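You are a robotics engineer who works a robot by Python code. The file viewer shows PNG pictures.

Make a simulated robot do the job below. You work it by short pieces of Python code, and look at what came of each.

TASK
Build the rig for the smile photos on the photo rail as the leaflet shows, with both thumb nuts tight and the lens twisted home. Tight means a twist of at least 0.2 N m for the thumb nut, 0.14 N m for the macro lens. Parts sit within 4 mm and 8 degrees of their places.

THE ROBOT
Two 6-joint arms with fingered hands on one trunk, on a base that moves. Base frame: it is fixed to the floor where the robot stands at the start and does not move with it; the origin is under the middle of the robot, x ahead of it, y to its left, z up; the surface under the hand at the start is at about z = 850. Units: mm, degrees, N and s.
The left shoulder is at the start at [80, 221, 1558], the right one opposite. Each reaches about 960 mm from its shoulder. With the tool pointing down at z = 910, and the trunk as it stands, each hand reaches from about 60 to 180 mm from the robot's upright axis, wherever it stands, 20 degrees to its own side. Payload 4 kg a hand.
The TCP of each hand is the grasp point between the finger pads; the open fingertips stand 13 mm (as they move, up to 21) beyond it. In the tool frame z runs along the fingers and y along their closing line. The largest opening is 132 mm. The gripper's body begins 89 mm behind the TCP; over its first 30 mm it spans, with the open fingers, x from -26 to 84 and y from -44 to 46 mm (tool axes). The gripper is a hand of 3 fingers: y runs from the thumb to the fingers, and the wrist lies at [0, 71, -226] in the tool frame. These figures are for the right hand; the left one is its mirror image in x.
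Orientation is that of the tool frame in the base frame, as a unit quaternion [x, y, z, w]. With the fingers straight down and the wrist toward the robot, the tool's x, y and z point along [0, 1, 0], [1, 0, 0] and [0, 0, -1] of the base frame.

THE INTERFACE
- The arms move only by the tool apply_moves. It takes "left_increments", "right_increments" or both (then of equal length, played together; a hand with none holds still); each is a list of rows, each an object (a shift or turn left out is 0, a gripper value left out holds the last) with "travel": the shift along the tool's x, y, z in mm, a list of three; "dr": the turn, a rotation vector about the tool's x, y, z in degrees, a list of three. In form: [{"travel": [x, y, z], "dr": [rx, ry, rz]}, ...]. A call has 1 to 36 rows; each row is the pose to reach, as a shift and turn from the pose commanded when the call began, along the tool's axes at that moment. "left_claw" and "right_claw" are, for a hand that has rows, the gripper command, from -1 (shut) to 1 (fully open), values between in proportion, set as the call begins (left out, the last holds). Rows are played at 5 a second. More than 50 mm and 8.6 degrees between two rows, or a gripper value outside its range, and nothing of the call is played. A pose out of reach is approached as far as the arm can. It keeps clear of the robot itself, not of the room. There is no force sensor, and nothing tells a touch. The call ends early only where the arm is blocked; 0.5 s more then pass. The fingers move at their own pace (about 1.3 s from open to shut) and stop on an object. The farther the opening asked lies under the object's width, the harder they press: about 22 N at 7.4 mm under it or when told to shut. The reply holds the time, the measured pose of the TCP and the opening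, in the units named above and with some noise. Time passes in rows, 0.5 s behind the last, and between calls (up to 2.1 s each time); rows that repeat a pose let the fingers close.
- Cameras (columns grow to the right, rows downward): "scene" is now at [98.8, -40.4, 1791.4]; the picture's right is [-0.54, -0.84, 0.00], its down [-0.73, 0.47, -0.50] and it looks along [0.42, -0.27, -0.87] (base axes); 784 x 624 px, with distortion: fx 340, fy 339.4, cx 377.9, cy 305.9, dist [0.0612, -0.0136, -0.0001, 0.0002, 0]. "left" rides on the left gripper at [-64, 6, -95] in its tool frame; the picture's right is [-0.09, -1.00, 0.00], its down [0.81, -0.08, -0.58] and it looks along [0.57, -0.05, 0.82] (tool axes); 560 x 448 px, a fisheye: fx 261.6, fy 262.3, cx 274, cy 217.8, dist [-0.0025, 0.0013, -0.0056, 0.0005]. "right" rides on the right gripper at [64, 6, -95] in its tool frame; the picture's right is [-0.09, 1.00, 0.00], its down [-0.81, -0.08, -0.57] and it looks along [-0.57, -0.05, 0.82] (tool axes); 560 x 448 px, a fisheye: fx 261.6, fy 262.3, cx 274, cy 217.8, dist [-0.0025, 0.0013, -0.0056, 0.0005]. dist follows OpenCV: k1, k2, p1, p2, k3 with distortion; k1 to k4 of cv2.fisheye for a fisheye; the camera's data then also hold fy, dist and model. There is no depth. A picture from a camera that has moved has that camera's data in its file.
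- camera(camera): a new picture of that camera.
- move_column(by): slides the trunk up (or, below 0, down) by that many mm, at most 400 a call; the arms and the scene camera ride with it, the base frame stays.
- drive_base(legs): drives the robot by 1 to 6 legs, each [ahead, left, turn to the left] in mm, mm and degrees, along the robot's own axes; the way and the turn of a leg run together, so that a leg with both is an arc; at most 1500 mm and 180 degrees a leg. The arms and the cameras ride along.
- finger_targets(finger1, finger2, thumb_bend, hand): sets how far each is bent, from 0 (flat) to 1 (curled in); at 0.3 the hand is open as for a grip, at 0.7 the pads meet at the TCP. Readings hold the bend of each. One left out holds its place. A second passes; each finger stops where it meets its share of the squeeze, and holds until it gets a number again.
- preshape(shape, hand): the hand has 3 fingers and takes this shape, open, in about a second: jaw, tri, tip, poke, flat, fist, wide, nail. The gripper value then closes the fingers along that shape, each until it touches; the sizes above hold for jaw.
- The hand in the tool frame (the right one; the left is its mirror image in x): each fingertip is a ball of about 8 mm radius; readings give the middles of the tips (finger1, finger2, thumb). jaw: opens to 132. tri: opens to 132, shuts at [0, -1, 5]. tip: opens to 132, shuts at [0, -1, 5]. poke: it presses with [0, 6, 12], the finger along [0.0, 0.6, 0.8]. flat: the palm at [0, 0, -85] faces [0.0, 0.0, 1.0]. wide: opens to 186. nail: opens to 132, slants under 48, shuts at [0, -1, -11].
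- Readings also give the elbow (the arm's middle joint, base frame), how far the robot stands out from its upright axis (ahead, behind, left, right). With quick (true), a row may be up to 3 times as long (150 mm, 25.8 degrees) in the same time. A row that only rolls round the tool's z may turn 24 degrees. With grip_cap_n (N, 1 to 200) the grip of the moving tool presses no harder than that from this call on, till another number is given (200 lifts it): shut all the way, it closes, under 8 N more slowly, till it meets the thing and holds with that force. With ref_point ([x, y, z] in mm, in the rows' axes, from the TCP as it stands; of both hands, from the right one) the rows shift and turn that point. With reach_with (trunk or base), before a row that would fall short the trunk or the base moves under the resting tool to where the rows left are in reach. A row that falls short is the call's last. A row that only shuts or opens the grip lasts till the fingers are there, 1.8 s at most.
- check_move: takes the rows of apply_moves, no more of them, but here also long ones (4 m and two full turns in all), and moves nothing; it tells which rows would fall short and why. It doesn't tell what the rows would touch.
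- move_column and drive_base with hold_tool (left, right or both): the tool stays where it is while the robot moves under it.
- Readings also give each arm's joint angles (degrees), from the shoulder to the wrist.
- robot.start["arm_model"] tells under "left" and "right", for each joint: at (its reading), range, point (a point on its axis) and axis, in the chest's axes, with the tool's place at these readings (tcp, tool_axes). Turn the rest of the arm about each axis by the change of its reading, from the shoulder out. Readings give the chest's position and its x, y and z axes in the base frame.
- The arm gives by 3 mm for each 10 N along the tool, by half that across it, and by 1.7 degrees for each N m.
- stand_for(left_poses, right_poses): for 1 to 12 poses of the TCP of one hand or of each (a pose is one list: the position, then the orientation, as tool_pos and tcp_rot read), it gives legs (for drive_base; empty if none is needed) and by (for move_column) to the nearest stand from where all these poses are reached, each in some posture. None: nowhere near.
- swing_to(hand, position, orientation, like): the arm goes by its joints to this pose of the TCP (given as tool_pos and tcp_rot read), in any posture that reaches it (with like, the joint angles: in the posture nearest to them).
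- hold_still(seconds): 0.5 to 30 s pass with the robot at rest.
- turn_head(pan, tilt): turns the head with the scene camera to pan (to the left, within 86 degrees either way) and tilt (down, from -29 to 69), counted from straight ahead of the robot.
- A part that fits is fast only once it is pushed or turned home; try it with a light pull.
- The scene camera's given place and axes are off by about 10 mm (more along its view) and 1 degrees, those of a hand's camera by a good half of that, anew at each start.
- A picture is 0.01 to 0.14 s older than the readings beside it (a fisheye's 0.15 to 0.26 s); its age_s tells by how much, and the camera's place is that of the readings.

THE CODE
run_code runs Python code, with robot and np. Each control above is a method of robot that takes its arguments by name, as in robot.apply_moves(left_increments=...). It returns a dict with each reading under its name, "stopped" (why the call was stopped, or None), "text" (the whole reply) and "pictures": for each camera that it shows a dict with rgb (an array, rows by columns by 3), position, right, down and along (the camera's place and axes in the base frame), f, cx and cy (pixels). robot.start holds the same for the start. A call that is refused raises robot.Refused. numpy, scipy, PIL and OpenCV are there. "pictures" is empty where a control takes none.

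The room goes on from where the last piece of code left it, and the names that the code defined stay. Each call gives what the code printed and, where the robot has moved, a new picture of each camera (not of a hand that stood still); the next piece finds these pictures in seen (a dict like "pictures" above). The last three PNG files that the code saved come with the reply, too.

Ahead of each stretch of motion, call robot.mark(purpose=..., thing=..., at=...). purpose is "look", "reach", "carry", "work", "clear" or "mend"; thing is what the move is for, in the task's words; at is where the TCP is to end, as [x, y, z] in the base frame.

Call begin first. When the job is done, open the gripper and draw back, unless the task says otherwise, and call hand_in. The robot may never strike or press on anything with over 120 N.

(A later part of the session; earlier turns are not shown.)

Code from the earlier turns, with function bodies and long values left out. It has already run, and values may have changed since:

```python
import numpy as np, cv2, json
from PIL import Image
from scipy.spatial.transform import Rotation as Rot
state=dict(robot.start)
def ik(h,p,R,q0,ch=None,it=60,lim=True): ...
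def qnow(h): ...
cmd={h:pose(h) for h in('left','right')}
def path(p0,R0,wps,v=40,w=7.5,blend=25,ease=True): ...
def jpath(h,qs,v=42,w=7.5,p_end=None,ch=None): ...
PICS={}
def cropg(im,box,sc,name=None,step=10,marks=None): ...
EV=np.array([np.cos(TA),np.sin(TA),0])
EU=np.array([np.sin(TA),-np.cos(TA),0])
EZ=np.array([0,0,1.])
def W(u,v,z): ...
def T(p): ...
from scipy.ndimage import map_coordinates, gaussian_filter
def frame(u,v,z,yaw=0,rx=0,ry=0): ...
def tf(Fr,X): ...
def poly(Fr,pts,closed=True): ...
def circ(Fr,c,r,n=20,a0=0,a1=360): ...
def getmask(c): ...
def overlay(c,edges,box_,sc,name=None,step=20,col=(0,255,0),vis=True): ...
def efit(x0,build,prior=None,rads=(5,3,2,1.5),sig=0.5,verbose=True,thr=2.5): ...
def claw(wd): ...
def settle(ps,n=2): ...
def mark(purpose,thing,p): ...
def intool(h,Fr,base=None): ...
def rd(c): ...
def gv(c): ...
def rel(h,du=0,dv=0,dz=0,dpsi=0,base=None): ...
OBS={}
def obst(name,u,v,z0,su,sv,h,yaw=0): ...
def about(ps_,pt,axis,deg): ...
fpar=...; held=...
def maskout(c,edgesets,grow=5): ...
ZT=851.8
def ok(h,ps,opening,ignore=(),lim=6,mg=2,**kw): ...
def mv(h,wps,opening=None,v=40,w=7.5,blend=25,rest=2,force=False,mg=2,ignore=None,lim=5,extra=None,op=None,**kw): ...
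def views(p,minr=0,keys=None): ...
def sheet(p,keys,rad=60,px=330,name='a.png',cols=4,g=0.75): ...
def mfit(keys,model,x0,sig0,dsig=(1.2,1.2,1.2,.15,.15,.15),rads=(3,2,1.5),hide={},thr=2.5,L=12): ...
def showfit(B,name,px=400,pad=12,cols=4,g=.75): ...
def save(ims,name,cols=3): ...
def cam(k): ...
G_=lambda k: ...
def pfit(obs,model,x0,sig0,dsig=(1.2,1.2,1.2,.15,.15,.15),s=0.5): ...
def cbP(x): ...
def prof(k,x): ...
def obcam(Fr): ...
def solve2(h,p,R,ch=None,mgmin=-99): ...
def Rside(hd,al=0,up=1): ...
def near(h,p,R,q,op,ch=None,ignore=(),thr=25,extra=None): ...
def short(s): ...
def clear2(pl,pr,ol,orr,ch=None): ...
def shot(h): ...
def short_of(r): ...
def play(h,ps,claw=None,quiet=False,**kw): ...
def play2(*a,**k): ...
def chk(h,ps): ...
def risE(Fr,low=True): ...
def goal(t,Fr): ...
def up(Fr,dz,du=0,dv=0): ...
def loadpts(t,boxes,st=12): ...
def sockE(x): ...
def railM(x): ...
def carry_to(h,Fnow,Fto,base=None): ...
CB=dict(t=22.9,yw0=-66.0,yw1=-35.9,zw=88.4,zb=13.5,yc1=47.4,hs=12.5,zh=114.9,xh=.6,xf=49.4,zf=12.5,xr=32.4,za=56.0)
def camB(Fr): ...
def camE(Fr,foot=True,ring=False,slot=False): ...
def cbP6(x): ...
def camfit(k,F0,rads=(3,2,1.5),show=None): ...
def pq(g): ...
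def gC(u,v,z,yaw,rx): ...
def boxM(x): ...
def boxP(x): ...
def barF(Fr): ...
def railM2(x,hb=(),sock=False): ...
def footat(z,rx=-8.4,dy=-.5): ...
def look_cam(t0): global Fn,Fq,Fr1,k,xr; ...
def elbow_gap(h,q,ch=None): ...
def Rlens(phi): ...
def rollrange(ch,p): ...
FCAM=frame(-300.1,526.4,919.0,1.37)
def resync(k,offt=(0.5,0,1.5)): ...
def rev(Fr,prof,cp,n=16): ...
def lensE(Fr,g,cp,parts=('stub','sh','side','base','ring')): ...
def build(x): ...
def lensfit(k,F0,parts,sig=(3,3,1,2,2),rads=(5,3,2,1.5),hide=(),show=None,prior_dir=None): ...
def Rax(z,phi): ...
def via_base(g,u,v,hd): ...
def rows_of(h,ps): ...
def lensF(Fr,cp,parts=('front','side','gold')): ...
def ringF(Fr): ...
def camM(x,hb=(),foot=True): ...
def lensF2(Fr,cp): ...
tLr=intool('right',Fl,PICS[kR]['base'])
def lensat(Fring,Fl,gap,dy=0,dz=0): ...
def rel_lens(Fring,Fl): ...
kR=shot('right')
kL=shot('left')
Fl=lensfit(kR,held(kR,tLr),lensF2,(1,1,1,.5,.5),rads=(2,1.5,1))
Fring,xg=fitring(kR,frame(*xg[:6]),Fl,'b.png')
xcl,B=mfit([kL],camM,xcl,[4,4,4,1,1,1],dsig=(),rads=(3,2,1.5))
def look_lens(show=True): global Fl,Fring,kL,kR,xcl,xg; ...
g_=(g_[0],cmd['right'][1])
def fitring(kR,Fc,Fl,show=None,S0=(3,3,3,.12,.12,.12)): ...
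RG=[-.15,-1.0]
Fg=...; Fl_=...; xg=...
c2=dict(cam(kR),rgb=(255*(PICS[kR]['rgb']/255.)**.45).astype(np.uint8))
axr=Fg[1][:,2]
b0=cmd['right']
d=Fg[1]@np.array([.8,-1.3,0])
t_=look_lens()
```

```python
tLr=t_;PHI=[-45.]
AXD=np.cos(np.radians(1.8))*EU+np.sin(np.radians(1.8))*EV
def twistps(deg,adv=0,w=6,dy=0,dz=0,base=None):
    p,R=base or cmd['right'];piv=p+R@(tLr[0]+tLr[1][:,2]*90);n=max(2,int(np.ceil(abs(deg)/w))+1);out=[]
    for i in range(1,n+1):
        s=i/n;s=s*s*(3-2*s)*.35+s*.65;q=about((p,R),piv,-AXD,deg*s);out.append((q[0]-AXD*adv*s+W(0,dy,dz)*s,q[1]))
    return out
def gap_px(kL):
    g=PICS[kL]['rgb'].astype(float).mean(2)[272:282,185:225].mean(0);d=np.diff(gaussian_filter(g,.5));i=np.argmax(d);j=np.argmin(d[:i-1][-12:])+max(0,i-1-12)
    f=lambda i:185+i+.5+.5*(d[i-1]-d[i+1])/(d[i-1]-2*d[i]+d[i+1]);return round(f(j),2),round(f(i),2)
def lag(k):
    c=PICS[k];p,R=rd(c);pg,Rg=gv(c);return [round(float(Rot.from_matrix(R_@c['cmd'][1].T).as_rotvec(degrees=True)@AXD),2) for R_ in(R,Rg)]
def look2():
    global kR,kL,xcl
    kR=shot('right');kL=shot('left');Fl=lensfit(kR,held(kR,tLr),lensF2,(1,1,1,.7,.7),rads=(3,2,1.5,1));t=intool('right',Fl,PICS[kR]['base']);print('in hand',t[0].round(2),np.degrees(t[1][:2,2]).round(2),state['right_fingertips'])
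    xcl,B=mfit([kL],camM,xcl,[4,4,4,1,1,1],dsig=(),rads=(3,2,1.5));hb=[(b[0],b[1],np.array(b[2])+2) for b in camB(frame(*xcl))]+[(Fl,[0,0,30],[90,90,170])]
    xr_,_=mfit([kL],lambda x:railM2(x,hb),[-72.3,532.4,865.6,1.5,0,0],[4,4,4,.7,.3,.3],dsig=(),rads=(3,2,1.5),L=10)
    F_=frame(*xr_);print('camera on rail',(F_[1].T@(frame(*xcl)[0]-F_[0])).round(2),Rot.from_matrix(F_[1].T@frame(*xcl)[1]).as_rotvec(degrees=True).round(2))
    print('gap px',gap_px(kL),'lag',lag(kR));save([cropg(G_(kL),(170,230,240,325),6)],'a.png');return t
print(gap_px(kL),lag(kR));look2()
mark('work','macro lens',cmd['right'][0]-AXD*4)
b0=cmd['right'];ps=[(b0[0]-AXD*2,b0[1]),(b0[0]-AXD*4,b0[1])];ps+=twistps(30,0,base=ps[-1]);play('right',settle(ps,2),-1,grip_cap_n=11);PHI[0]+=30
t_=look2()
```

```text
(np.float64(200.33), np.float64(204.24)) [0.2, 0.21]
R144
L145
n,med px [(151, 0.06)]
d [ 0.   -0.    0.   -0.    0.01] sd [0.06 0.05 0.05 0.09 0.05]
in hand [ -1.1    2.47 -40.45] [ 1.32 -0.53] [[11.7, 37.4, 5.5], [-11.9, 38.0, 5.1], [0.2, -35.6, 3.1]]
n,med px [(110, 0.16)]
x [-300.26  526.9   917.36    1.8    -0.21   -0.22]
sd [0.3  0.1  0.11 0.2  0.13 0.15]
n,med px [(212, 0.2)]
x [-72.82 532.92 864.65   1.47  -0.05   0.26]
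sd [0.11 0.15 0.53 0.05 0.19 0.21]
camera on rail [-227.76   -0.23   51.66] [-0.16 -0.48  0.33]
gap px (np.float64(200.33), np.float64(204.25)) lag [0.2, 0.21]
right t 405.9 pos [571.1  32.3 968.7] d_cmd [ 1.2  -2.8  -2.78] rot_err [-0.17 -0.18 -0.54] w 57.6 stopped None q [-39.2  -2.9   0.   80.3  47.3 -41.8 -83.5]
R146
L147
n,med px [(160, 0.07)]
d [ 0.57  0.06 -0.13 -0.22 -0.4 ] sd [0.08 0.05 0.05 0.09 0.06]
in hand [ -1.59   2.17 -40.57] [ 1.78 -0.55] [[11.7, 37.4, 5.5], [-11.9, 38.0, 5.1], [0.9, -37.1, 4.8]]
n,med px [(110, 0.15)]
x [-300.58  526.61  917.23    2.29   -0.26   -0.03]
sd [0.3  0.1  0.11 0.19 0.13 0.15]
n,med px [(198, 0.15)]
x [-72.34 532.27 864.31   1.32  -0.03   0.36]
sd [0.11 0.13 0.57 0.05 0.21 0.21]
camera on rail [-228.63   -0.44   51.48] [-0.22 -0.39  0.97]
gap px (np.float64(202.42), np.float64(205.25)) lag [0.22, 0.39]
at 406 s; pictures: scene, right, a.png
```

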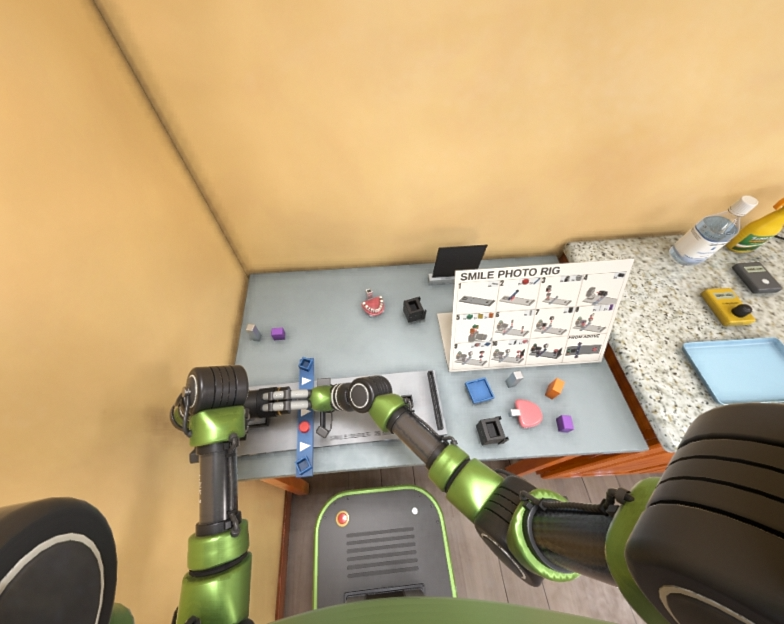

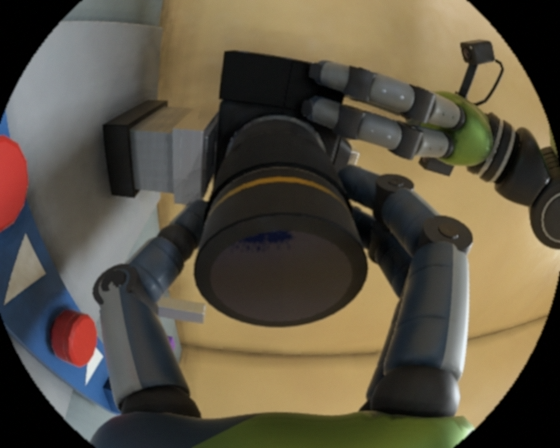

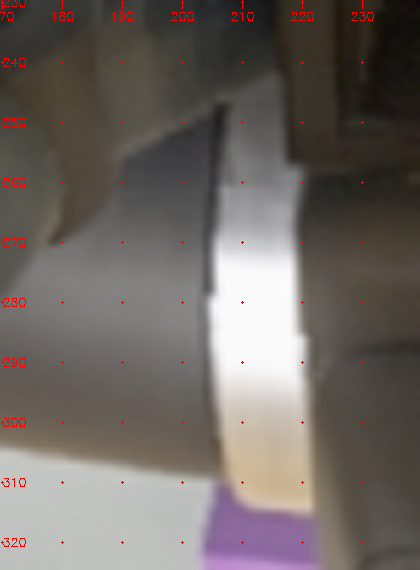

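```python
ps=twistps(35,0);assert ok('right',ps,60,('camera','camring','camtop','camfoot'),lim=3);play('right',settle(ps,2),-1);PHI[0]+=35
t_=look2()
```

```text
right rows 7 margin 48.7 err 0.0 near {('nutF', 'fin'): (17, 0), ('riser', 'fin'): (18, 1), ('nutN', 'fin'): (15, 5)} qend [-35.   3.   0.  74.  55. -66. -63.]
right t 407.8 pos [568.5  32.2 969.4] d_cmd [ 0.05 -3.34 -2.25] rot_err [-0.3  -0.16 -0.27] w 57.6 stopped None q [-35.5   2.    0.   75.4  54.9 -65.8 -62.9]
R148
L149
n,med px [(155, 0.14)]
d [ 0.73 -0.18 -0.11  0.04 -0.65] sd [0.07 0.05 0.06 0.09 0.08]
in hand [ -1.84   2.32 -40.54] [ 1.9  -0.21] [[11.7, 37.4, 5.5], [-11.9, 38.0, 5.1], [0.9, -37.1, 4.8]]
n,med px [(110, 0.14)]
x [-300.86  526.71  917.43    2.14   -0.2     0.15]
sd [0.3  0.1  0.11 0.2  0.13 0.14]
n,med px [(204, 0.2)]
x [-72.28 532.48 864.79   1.36   0.1    0.26]
sd [0.12 0.13 0.57 0.05 0.2  0.21]
camera on rail [-228.89   -0.24   51.58] [-0.3  -0.11  0.77]
gap px (np.float64(197.45), np.float64(205.05)) lag [0.24, 0.19]
at 408 s; pictures: scene, right, a.png
```

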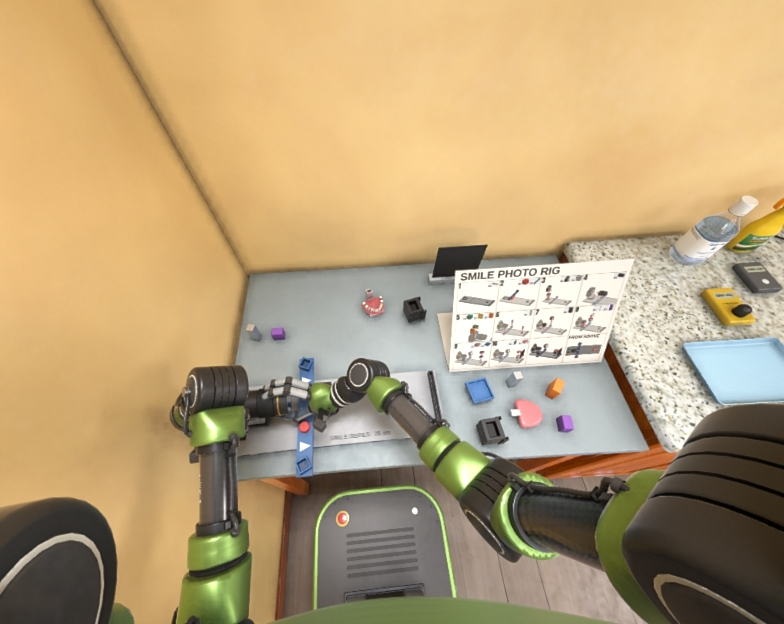

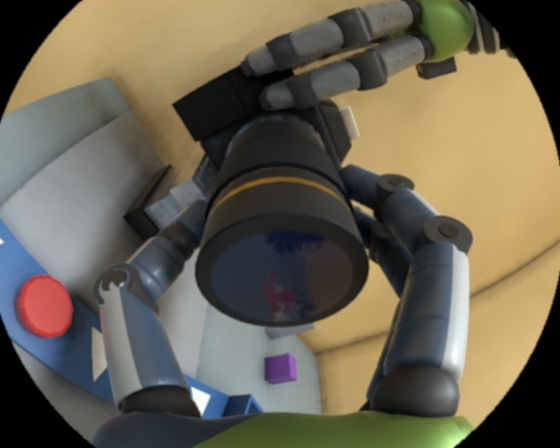

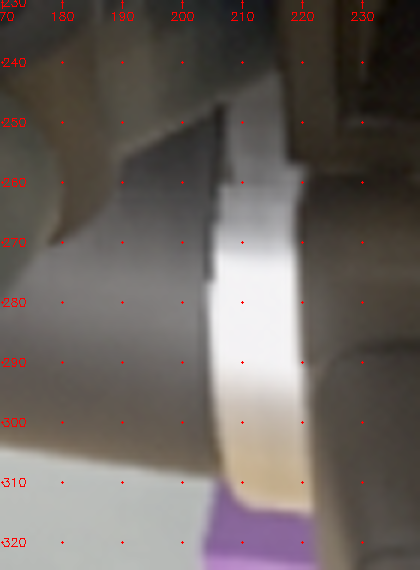

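```python
ps=twistps(35,0);assert ok('right',ps,60,('camera','camring','camtop','camfoot'),lim=3);play('right',settle(ps,2),-1);PHI[0]+=35
t_=look2()
```

```text
right rows 7 margin 30.6 err 0.0 near {('nutN', 'fin'): (17, 0), ('riser', 'fin'): (19, 0)} qend [-33.   9.   0.  63.  69. -84. -45.]
right t 409.7 pos [569.1  35.2 973.3] d_cmd [ 1.74 -0.67  0.63] rot_err [-0.07 -1.5  -0.1 ] w 56.8 stopped None q [-33.    7.8   0.   64.9  68.2 -83.5 -45.5]
R150
L151
n,med px [(128, 0.24)]
d [ 0.63 -1.9  -2.56 -0.9  -1.51] sd [0.09 0.06 0.07 0.09 0.06]
in hand [ -2.53   3.94 -42.97] [ 3.07 -0.7 ] [[11.5, 36.3, 5.3], [-12.1, 39.5, 4.9], [0.2, -35.9, 4.1]]
n,med px [(108, 0.14)]
x [-300.72  526.15  917.35    2.39   -1.11   -0.04]
sd [0.3  0.1  0.11 0.2  0.13 0.15]
n,med px [(209, 0.23)]
x [-72.43 532.13 864.25   1.43  -0.04   0.33]
sd [0.11 0.14 0.56 0.05 0.19 0.21]
camera on rail [-228.67   -0.3    51.8 ] [-1.08 -0.38  0.96]
gap px (np.float64(202.86), np.float64(205.49)) lag [1.46, 1.59]
at 410 s; pictures: scene, right, a.png
```

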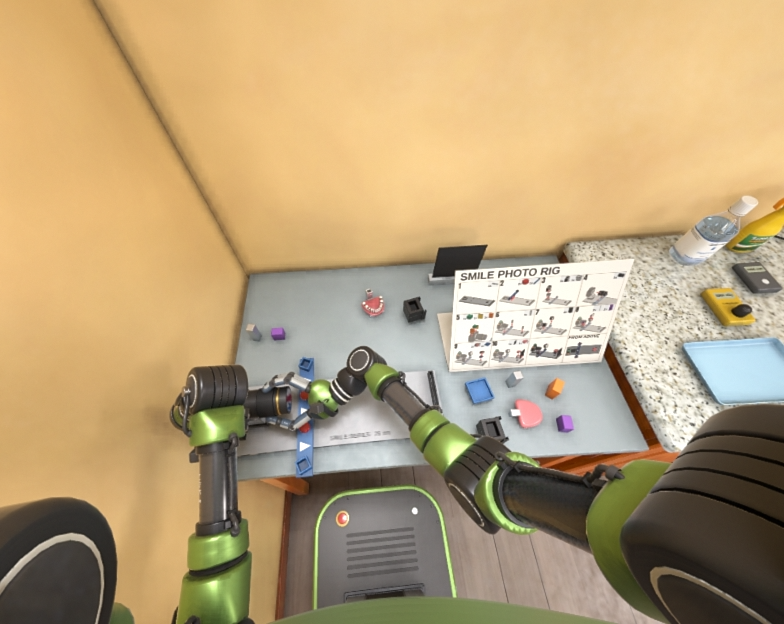

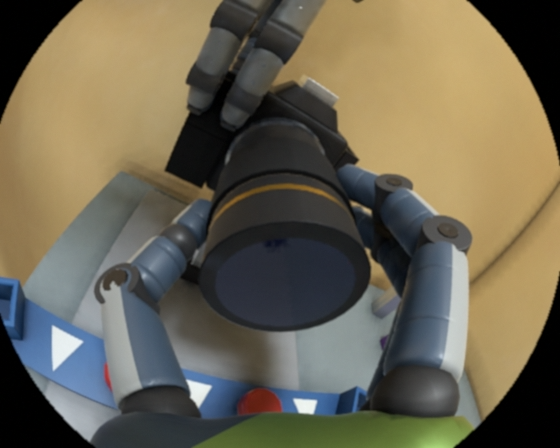

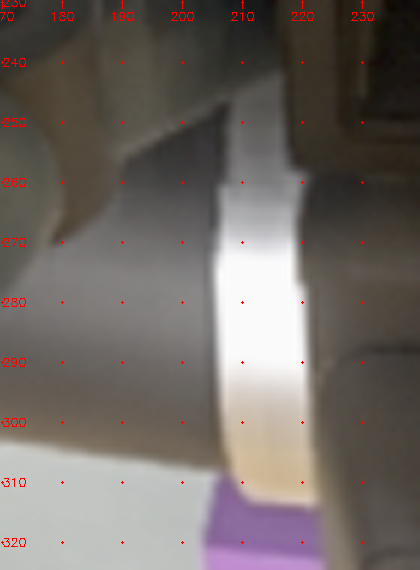

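```python
for kk,c in PICS.items():
    if c['h']!='scene' and c['state'].get(c['h']+'_shape')!='jaw':print(kk,c['state'][c['h']+'_shape'],c['state'][c['h']+'_gripper_width'],c['state'][c['h']+'_fingertips'])
for kk in('L20','L24','L33','L47','R61','R79','R85'):c=PICS[kk];print(kk,c['state'][c['h']+'_gripper_width'],c['state'][c['h']+'_fingertips'])
for nm,p in dict(green=(333,871,870),post3=(405,862,885),diff=(500,900,890),yellow=(600,900,880)).items():print(nm,[(v[0],v[1]) for v in views(W(*p))][:16])
```

```text
L5 nail 47.0 [[-11.8, 30.2, -10.7], [12.2, 30.7, -10.8], [-0.1, -32.6, -11.8]]
L6 nail 31.7 [[-11.9, 22.2, -12.5], [11.8, 23.0, -11.4], [-0.1, -24.4, -13.0]]
L7 nail 2.9 [[-12.0, 10.5, -10.4], [11.9, 10.0, -11.5], [0.0, -11.7, -12.0]]
L8 nail 46.5 [[-11.9, 32.4, -11.0], [11.5, 31.6, -10.5], [-0.2, -32.0, -12.6]]
L9 nail 35.3 [[-11.8, 25.1, -10.7], [12.0, 24.8, -10.8], [-0.3, -25.5, -13.5]]
L10 nail 6.3 [[-12.1, 11.5, -11.5], [12.0, 11.1, -11.8], [-0.2, -12.2, -11.7]]
L11 nail 47.3 [[-11.9, 32.3, -10.8], [11.6, 31.8, -10.2], [0.6, -32.3, -12.3]]
L12 nail 47.3 [[-11.9, 32.3, -10.8], [11.6, 31.8, -10.2], [0.6, -32.3, -12.3]]
L13 nail 33.6 [[-12.0, 25.1, -11.1], [12.0, 25.2, -10.8], [-0.5, -25.2, -12.9]]
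L14 nail 33.1 [[-12.0, 25.1, -11.1], [12.0, 25.2, -10.8], [0.4, -24.7, -11.8]]
L15 nail 33.0 [[-12.0, 25.1, -11.1], [11.7, 23.7, -10.7], [0.4, -24.7, -11.8]]
L16 nail 33.0 [[-12.0, 25.1, -11.1], [11.7, 23.7, -10.7], [0.4, -24.7, -11.8]]
L17 nail 32.9 [[-12.1, 23.6, -10.4], [11.7, 23.7, -10.7], [0.1, -25.4, -12.1]]
L18 nail 47.5 [[-12.5, 31.8, -11.3], [12.2, 32.3, -10.5], [-0.4, -32.8, -12.3]]
L33 fingers 19.5 [[-11.5, 16.6, 4.2], [11.3, 23.9, 7.2], [-0.1, -16.2, 5.6]]
L20 18.6 [[-11.6, 17.2, 4.6], [11.5, 17.3, 5.4], [-0.3, -15.6, 3.3]]
L24 16.7 [[-11.8, 16.1, 4.9], [11.5, 17.3, 5.4], [-1.0, -16.8, 3.9]]
L33 19.5 [[-11.5, 16.6, 4.2], [11.3, 23.9, 7.2], [-0.1, -16.2, 5.6]]
L47 18.8 [[-11.4, 15.3, 4.6], [12.1, 17.2, 3.4], [-0.2, -15.8, 3.5]]
R61 19.8 [[13.0, 14.1, 4.7], [-11.5, 15.5, 5.7], [-0.4, -17.7, 3.4]]
R79 16.9 [[12.0, 12.0, 4.7], [-12.2, 13.1, 5.7], [-0.8, -19.0, 2.9]]
R85 16.4 [[11.8, 14.0, 5.3], [-11.9, 12.3, 4.8], [0.2, -18.0, 4.4]]
green [('R11', 170), ('R10', 189), ('R9', 239), ('R12', 244), ('R4', 376), ('R1', 377), ('L2', 415), ('R3', 426), ('R2', 429), ('R6', 434), ('L3', 450), ('R0', 487), ('L128', 608), ('R78', 673), ('R79', 673), ('R77', 676)]
post3 [('R12', 275), ('R1', 366), ('R4', 366), ('R3', 381), ('R2', 383), ('R6', 438), ('L2', 467), ('R0', 536), ('L128', 649), ('L130', 680), ('R89', 691), ('L1', 769)]
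diff [('R12', 354), ('R2', 388), ('R3', 390), ('R1', 421), ('R4', 423), ('L123', 503), ('L2', 562), ('R0', 633), ('R89', 791), ('L1', 863)]
yellow [('R2', 394), ('R3', 396), ('R1', 471), ('R4', 472), ('L123', 542), ('L2', 656), ('R0', 724), ('L130', 860), ('L133', 860), ('R89', 880), ('L1', 948)]
at 410 s; pictures: none, as the robot has not moved
```

```python
sheet(W(340,871,870),['R11','R10','R9','R12','L128','L115'],70,400,'a.png',3,g=.7)
Image.fromarray(np.hstack([G_('R9'),G_('R12')])).resize((1680,672),Image.BICUBIC).save('b.png')
sheet(W(520,900,890),['R12','R9','L130','L133','L115','L121','L128','S124'],150,400,'c.png',4,g=.7)
```

```text
at 410 s; pictures: a.png, b.png, c.png
```

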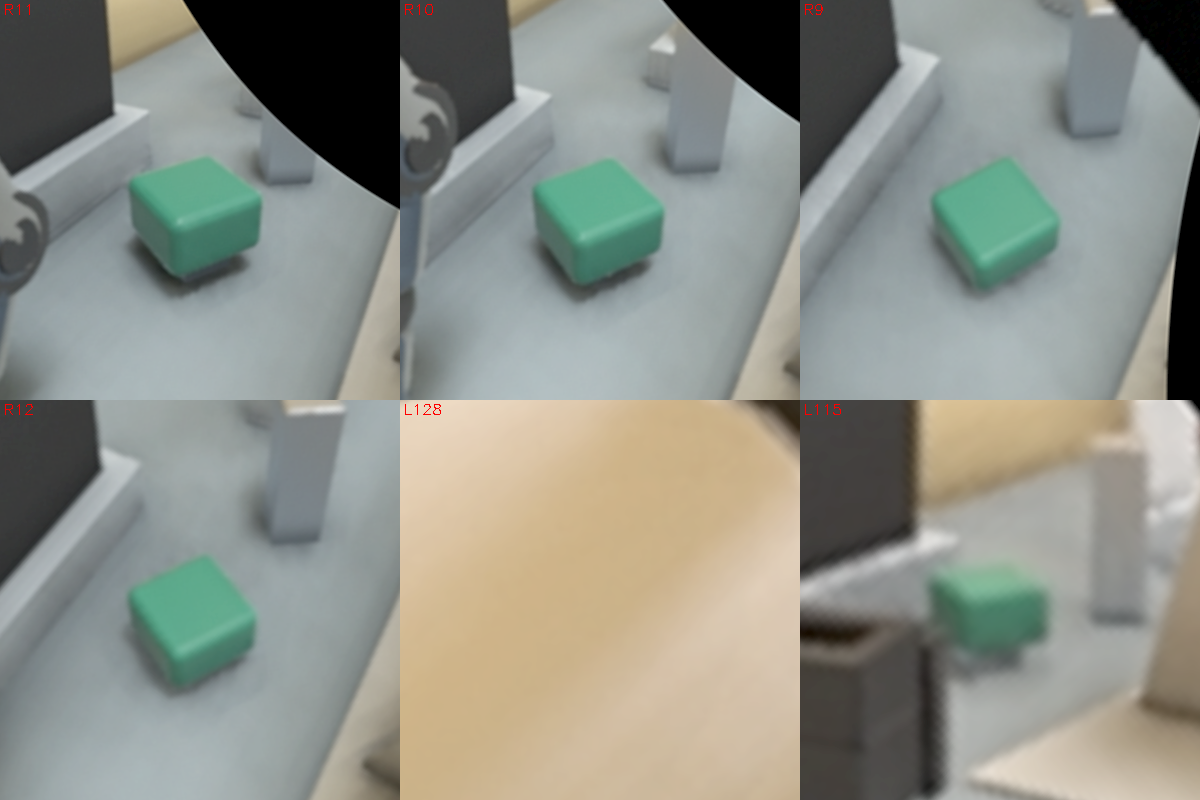

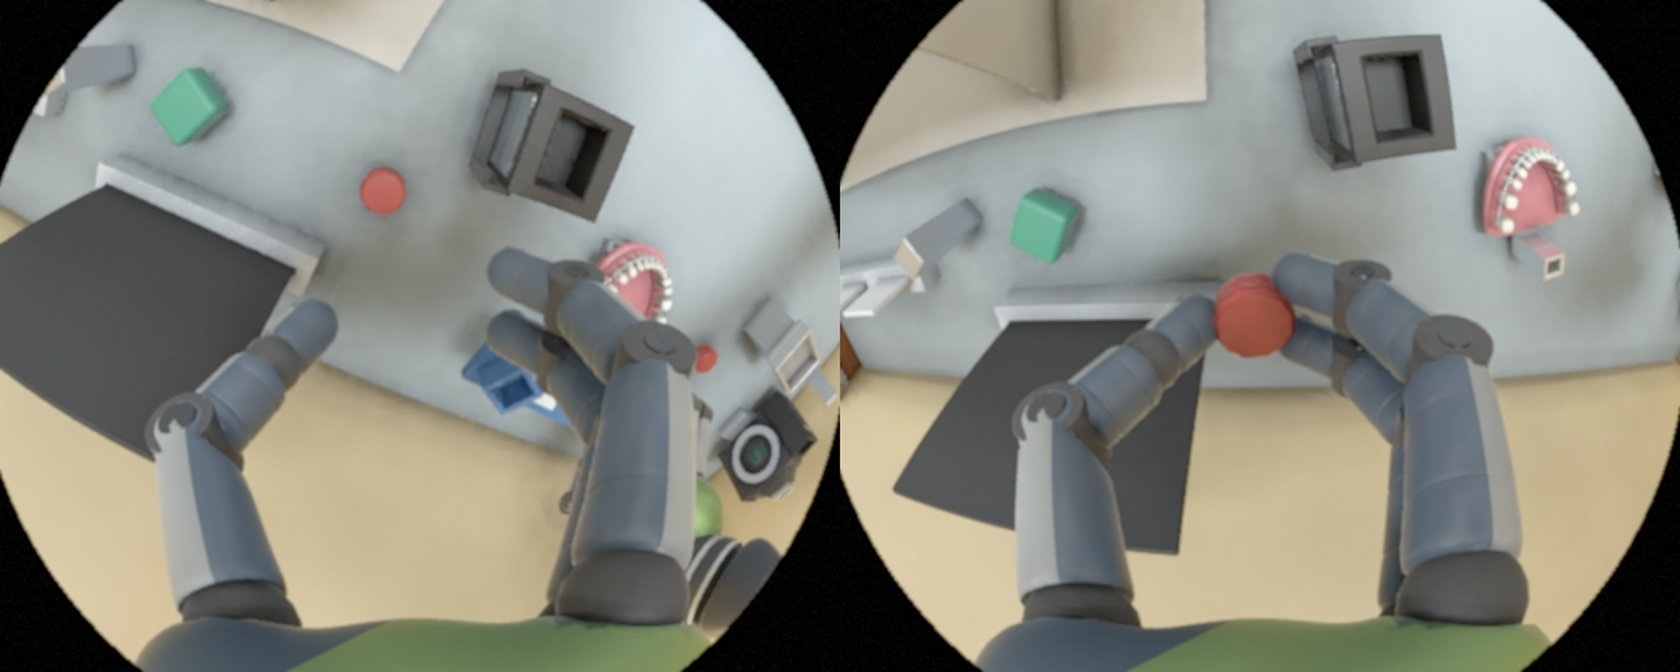

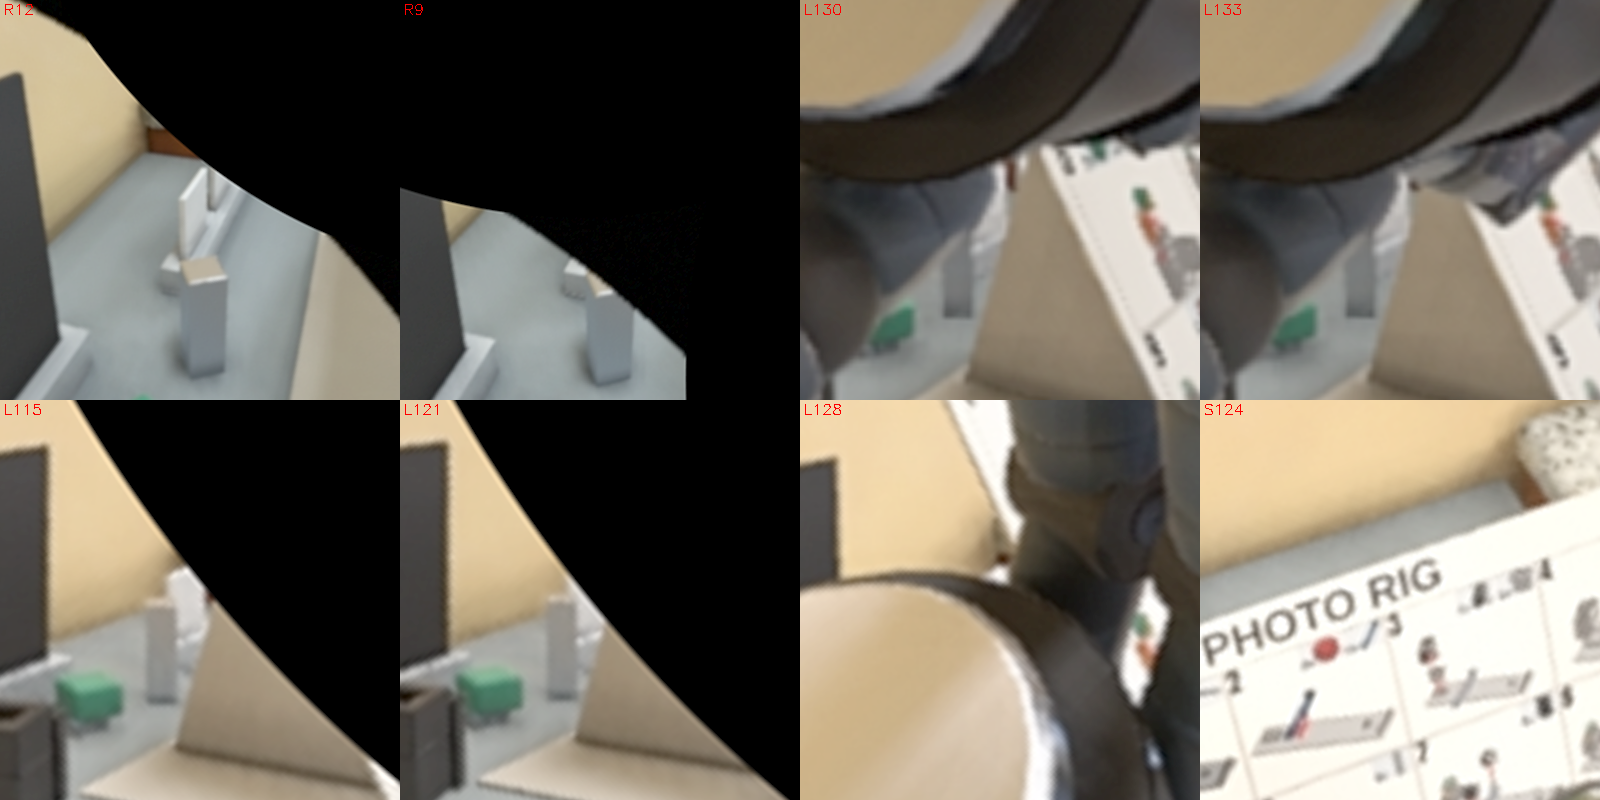

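```python
save([cropg(G_('R12'),(0,110,110,280),5),cropg(G_('S10'),(470,275,600,345),7)],'a.png',2)
ks=[v[0] for v in views(W(560,880,880))]+['S0','S5','S6','S10'];print(ks)
sheet(W(540,880,890),ks[4:4+12],170,400,'b.png',4,g=.7)
```

```text
['R2', 'R3', 'R1', 'R4', 'L123', 'L2', 'R0', 'L130', 'L133', 'R89', 'L1', 'S0', 'S5', 'S6', 'S10']
at 410 s; pictures: a.png, b.png
```

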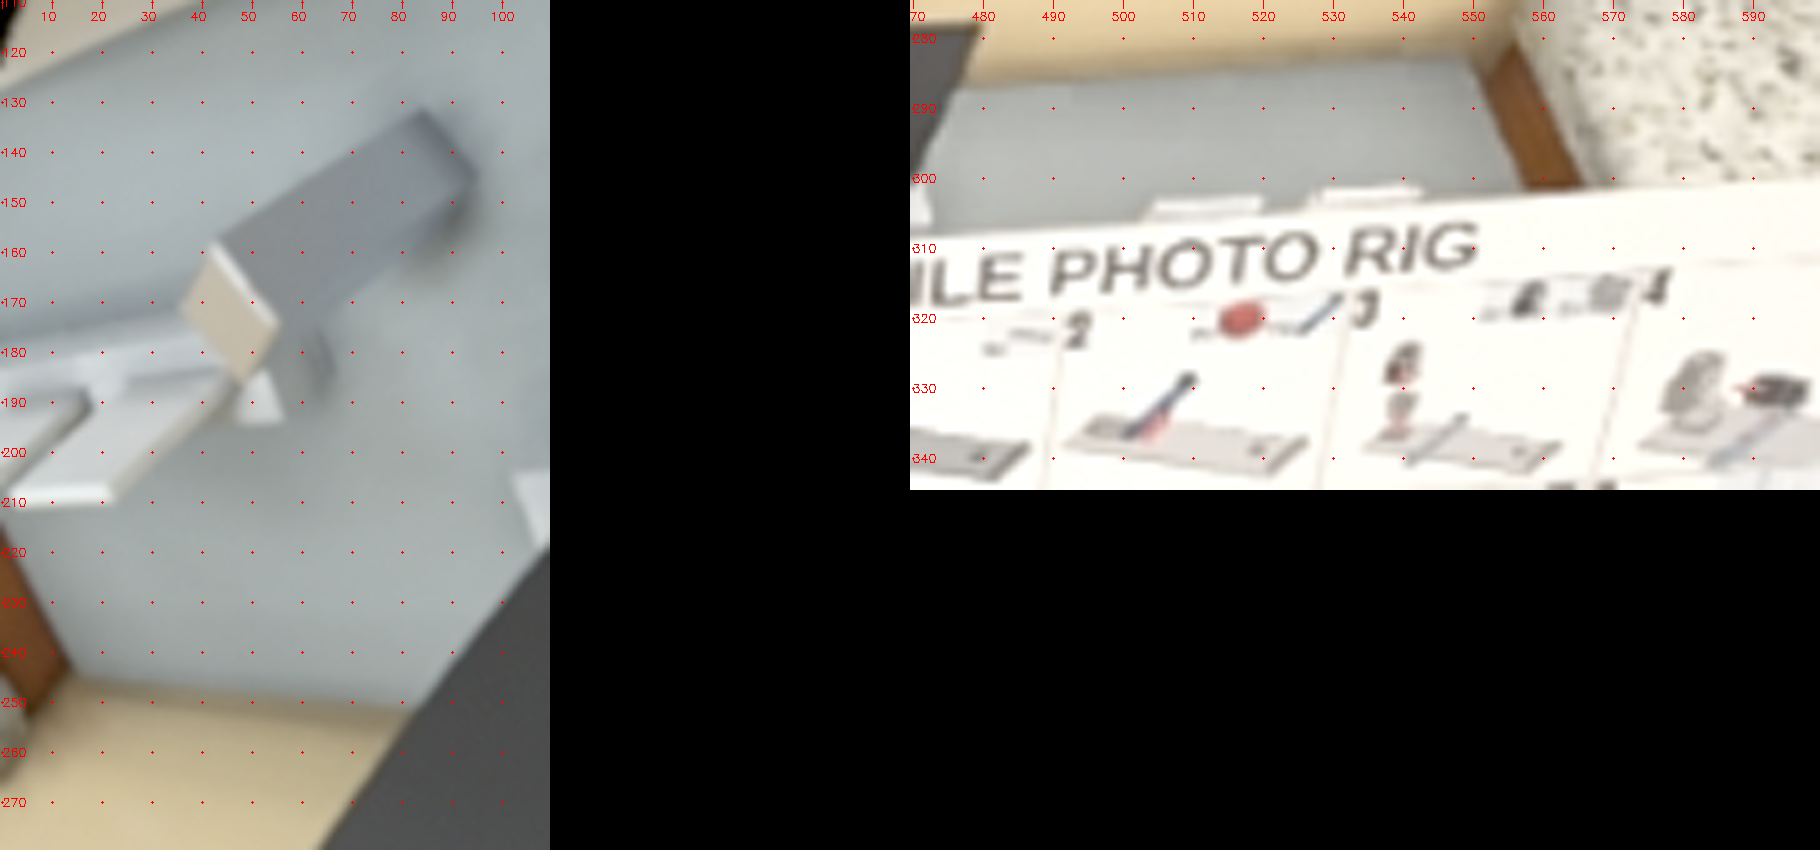

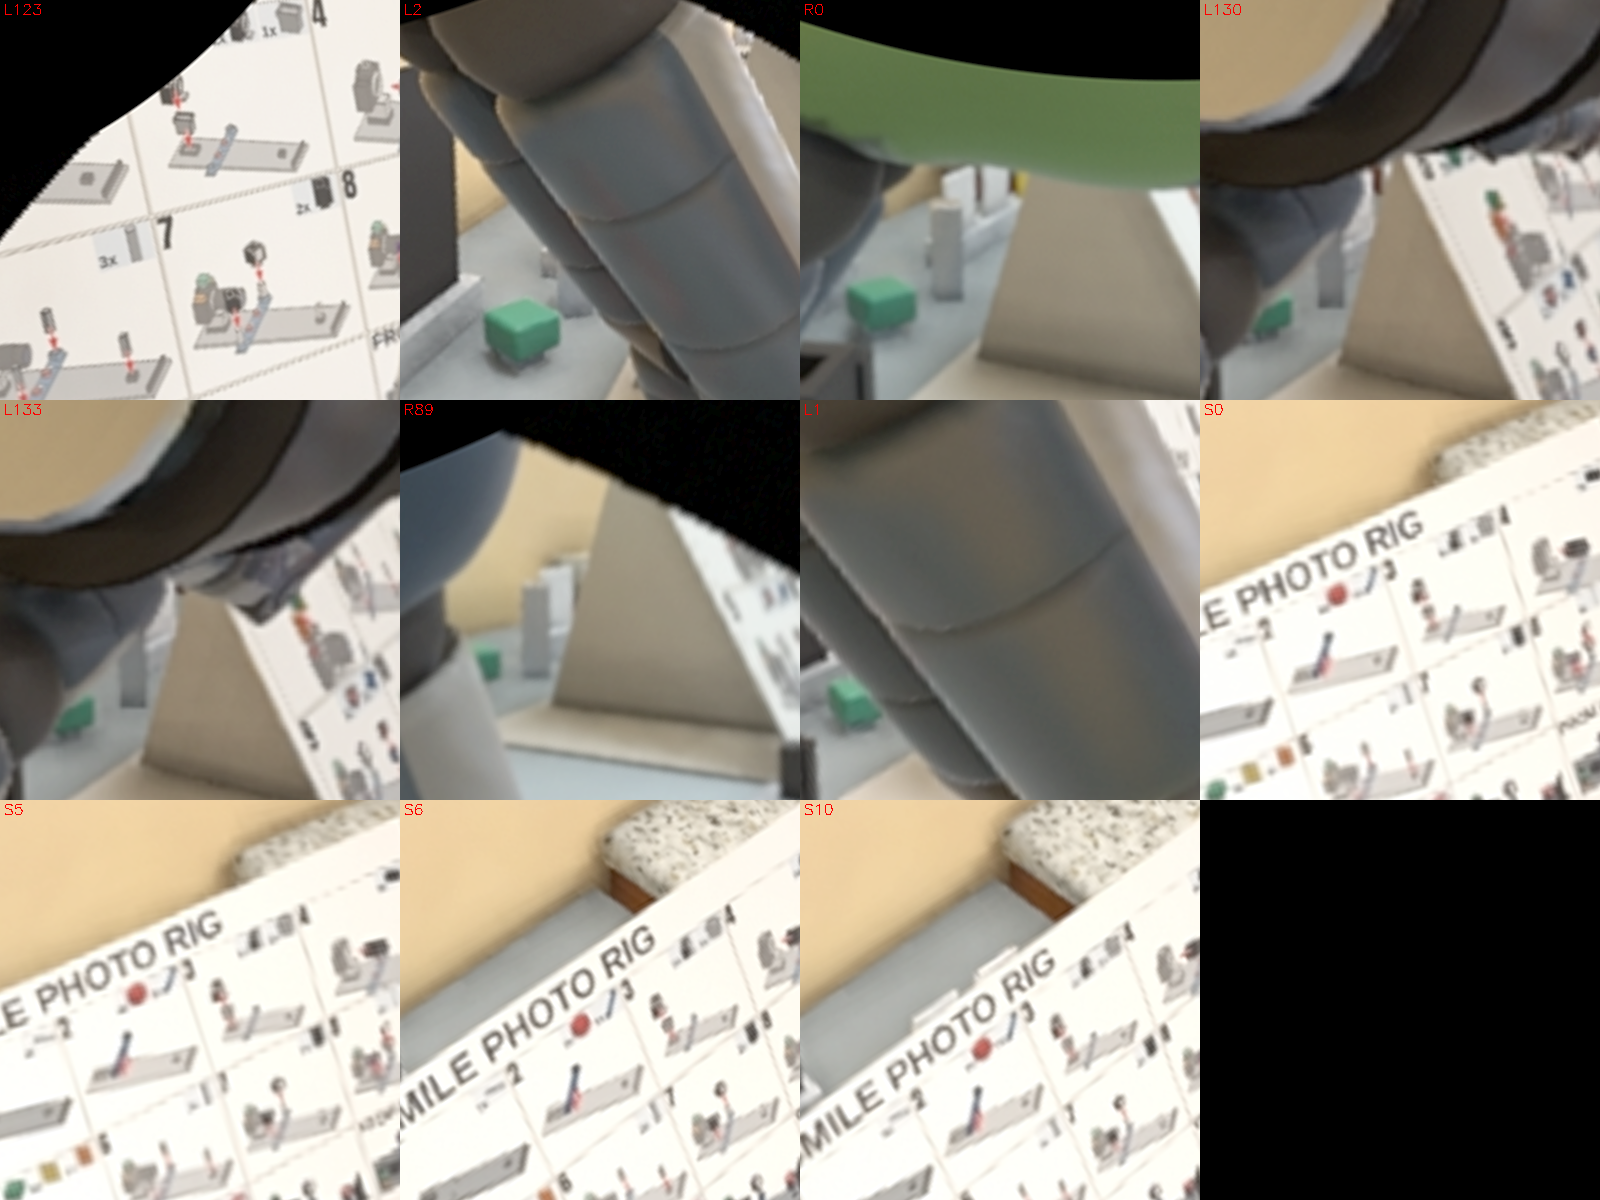

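```python
xo,B=mfit(['L123','L126','R103','R129','R3'],boxM,[491,548,58,34,19,49],[4,4,6,2,2,3],rads=(6,4,3,2,1.5));showfit(B,'a.png',320,cols=5)
obst('orange',xo[0],xo[1],ZT,xo[3],xo[4],xo[5],xo[2])
FCAM=frame(-300.6,526.6,917.5,1.9);obcam(FCAM);OBS['lens']=((tf(FCAM,np.array([32.4+47,0,55.])),FCAM[1]),np.array([47,31,31.]))
for wv,wz,al in((352,1080,-15),(377,1080,-15),(377,1100,0)):
    z=EU*np.cos(np.radians(al))-EZ*np.sin(np.radians(al));R=Rax(z,0);p=W(-208,wv,wz)-R@np.array([0,71,-226.]);s=[q for q in solve2('left',p,R) if q[5]<0 and abs(q[0])<30]
    print(T(p).round(),short(s))
    if s:
        q0=qnow('left');qa=ik('left',*rel('left',4,-15,35),q0)[0];ps=jpath('left',[q0,qa,s[0]],p_end=(p,R));chk('left',ps);print([tuple(T(p).round().astype(int).tolist()) for p,_ in ps][::2])
```

```text
Traceback (most recent call last):
  File "code210", line 1, in <module>
    xo,B=mfit(['L123','L126','R103','R129','R3'],boxM,[491,548,58,34,19,49],[4,4,6,2,2,3],rads=(6,4,3,2,1.5));showfit(B,'a.png',320,cols=5)
         ~~~~^^^^^^^^^^^^^^^^^^^^^^^^^^^^^^^^^^^^^^^^^^^^^^^^^^^^^^^^^^^^^^^^^^^^^^^^^^^^^^^^^^^^^^^^^^^^^^^^
  File "code127", line 8, in mfit
    x0=np.array(x0,float);n=len(x0);cs=[maskout(cam(k),hide.get(k,())) for k in keys];E,Bx=model(x0);V=[Vis(c,E,Bx,L) for c in cs];nd=len(dsig)
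                                        ~~~~~~~^^^^^^^^^^^^^^^^^^^^^^^
  File "code59", line 7, in maskout
    m=c['mask'].copy()
      ~^^^^^^^^
KeyError: 'mask'
at 410 s; pictures: none, as the robot has not moved
```

```python
for kk,c_ in PICS.items():
    if 'mask' not in c_:c_['mask']=getmask(c_)
xo,B=mfit(['L123','L126','R103','R129','R3'],boxM,[491,548,58,34,19,49],[4,4,6,2,2,3],rads=(6,4,3,2,1.5));showfit(B,'a.png',320,cols=5)
obst('orange',xo[0],xo[1],ZT,xo[3],xo[4],xo[5],xo[2])
FCAM=frame(-300.6,526.6,917.5,1.9);obcam(FCAM);OBS['lens']=((tf(FCAM,np.array([32.4+47,0,55.])),FCAM[1]),np.array([47,31,31.]))
for wv,wz,al in((352,1080,-15),(377,1080,-15),(377,1100,0)):
    z=EU*np.cos(np.radians(al))-EZ*np.sin(np.radians(al));R=Rax(z,0);p=W(-208,wv,wz)-R@np.array([0,71,-226.]);s=[q for q in solve2('left',p,R) if q[5]<0 and abs(q[0])<30]
    print(T(p).round(),short(s))
    if s:
        q0=qnow('left');qa=ik('left',*rel('left',4,-15,35),q0)[0];ps=jpath('left',[q0,qa,s[0]],p_end=(p,R));chk('left',ps);print([tuple(T(p).round().astype(int).tolist()) for p,_ in ps][::2])
```

```text
n,med px [(39, 0.07), (47, 0.09), (42, 0.07), (41, 0.04), (47, 0.04)]
x [490.23 544.13  53.17  35.45  19.61  50.66]
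sd [0.66 0.61 0.24 0.17 0.18 0.38]
view shifts {'L123': [1.3, -0.2, 0.1], 'L126': [-0.6, -0.1, -0.4], 'R103': [0.1, -0.1, -0.7], 'R129': [-0.6, -0.4, 0.3], 'R3': [-0.2, 1.1, 0.8]}
[  29.  352. 1070.] [[0, -39, 114, 66, -84, -104]]
every row is in reach
left fingertips at the last pose, as now bent (base frame): [[314.0, -133.0, 1095.0], [337.0, -141.0, 1095.0], [321.0, -150.0, 1039.0]]
[(-297, 472, 1012), (-257, 452, 1018), (-201, 435, 996), (-145, 414, 984), (-91, 392, 983), (-44, 372, 995), (-7, 357, 1015), (17, 350, 1041), (28, 351, 1066)]
[  29.  377. 1070.] [[0, -35, 112, 65, -85, -102]]
every row is in reach
left fingertips at the last pose, as now bent (base frame): [[338.0, -141.0, 1095.0], [361.0, -149.0, 1095.0], [345.0, -158.0, 1039.0]]
[(-297, 472, 1012), (-257, 454, 1019), (-201, 442, 998), (-144, 425, 986), (-91, 407, 986), (-44, 390, 997), (-7, 378, 1017), (18, 373, 1042), (28, 376, 1066)]
[  18.  377. 1029.] [[0, -36, 116, 50, -84, -98]]
every row is in reach
left fingertips at the last pose, as now bent (base frame): [[339.0, -138.0, 1054.0], [362.0, -146.0, 1054.0], [351.0, -141.0, 996.0]]
[(-297, 472, 1011), (-258, 453, 1018), (-201, 439, 995), (-144, 422, 982), (-90, 404, 980), (-43, 389, 989), (-7, 379, 1006), (15, 377, 1026)]
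at 410 s; pictures: scene, a.png
```

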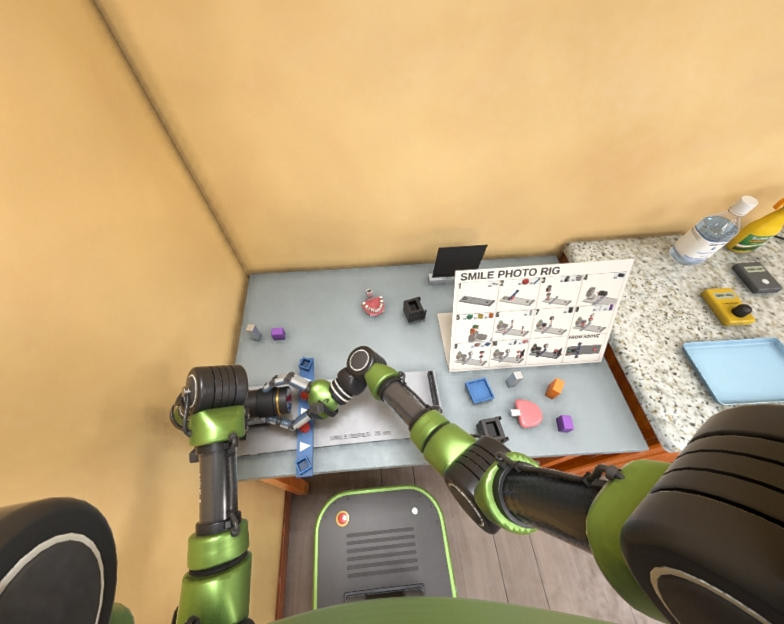

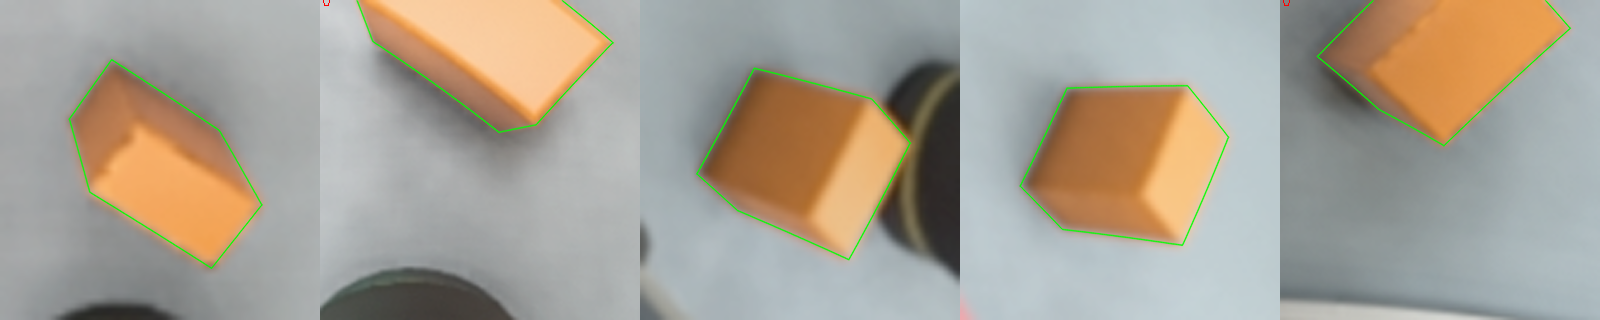

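```python
b0=cmd['right'];mark('clear','macro lens',b0[0]+AXD*65)
ps=[b0]*3+path(*b0,[(b0[0]+AXD*66+W(0,0,1),b0[1])],v=24)
play('right',settle(ps,1),claw(86))
kR=shot('right');kL=shot('left')
xcl,B=mfit([kL],camM,xcl,[4,4,4,1,1,1],dsig=(),rads=(3,2,1.5));save([cropg(G_(kL),(100,180,260,335),5),cropg(G_(kR),(190,60,390,260),4)],'a.png')
```

```text
right t 412.9 pos [550.1 -29.2 970.1] d_cmd [ 1.93 -1.92 -3.57] rot_err [ 0.06 -0.21 -0.26] w 85.7 stopped None q [-24.3   3.    0.   70.3  66.2 -92.1 -47.1]
R152
L153
n,med px [(111, 0.14)]
x [-301.03  527.3   917.64    2.1    -0.29   -0.12]
sd [0.29 0.1  0.11 0.19 0.13 0.14]
at 413 s; pictures: scene, right, a.png
```

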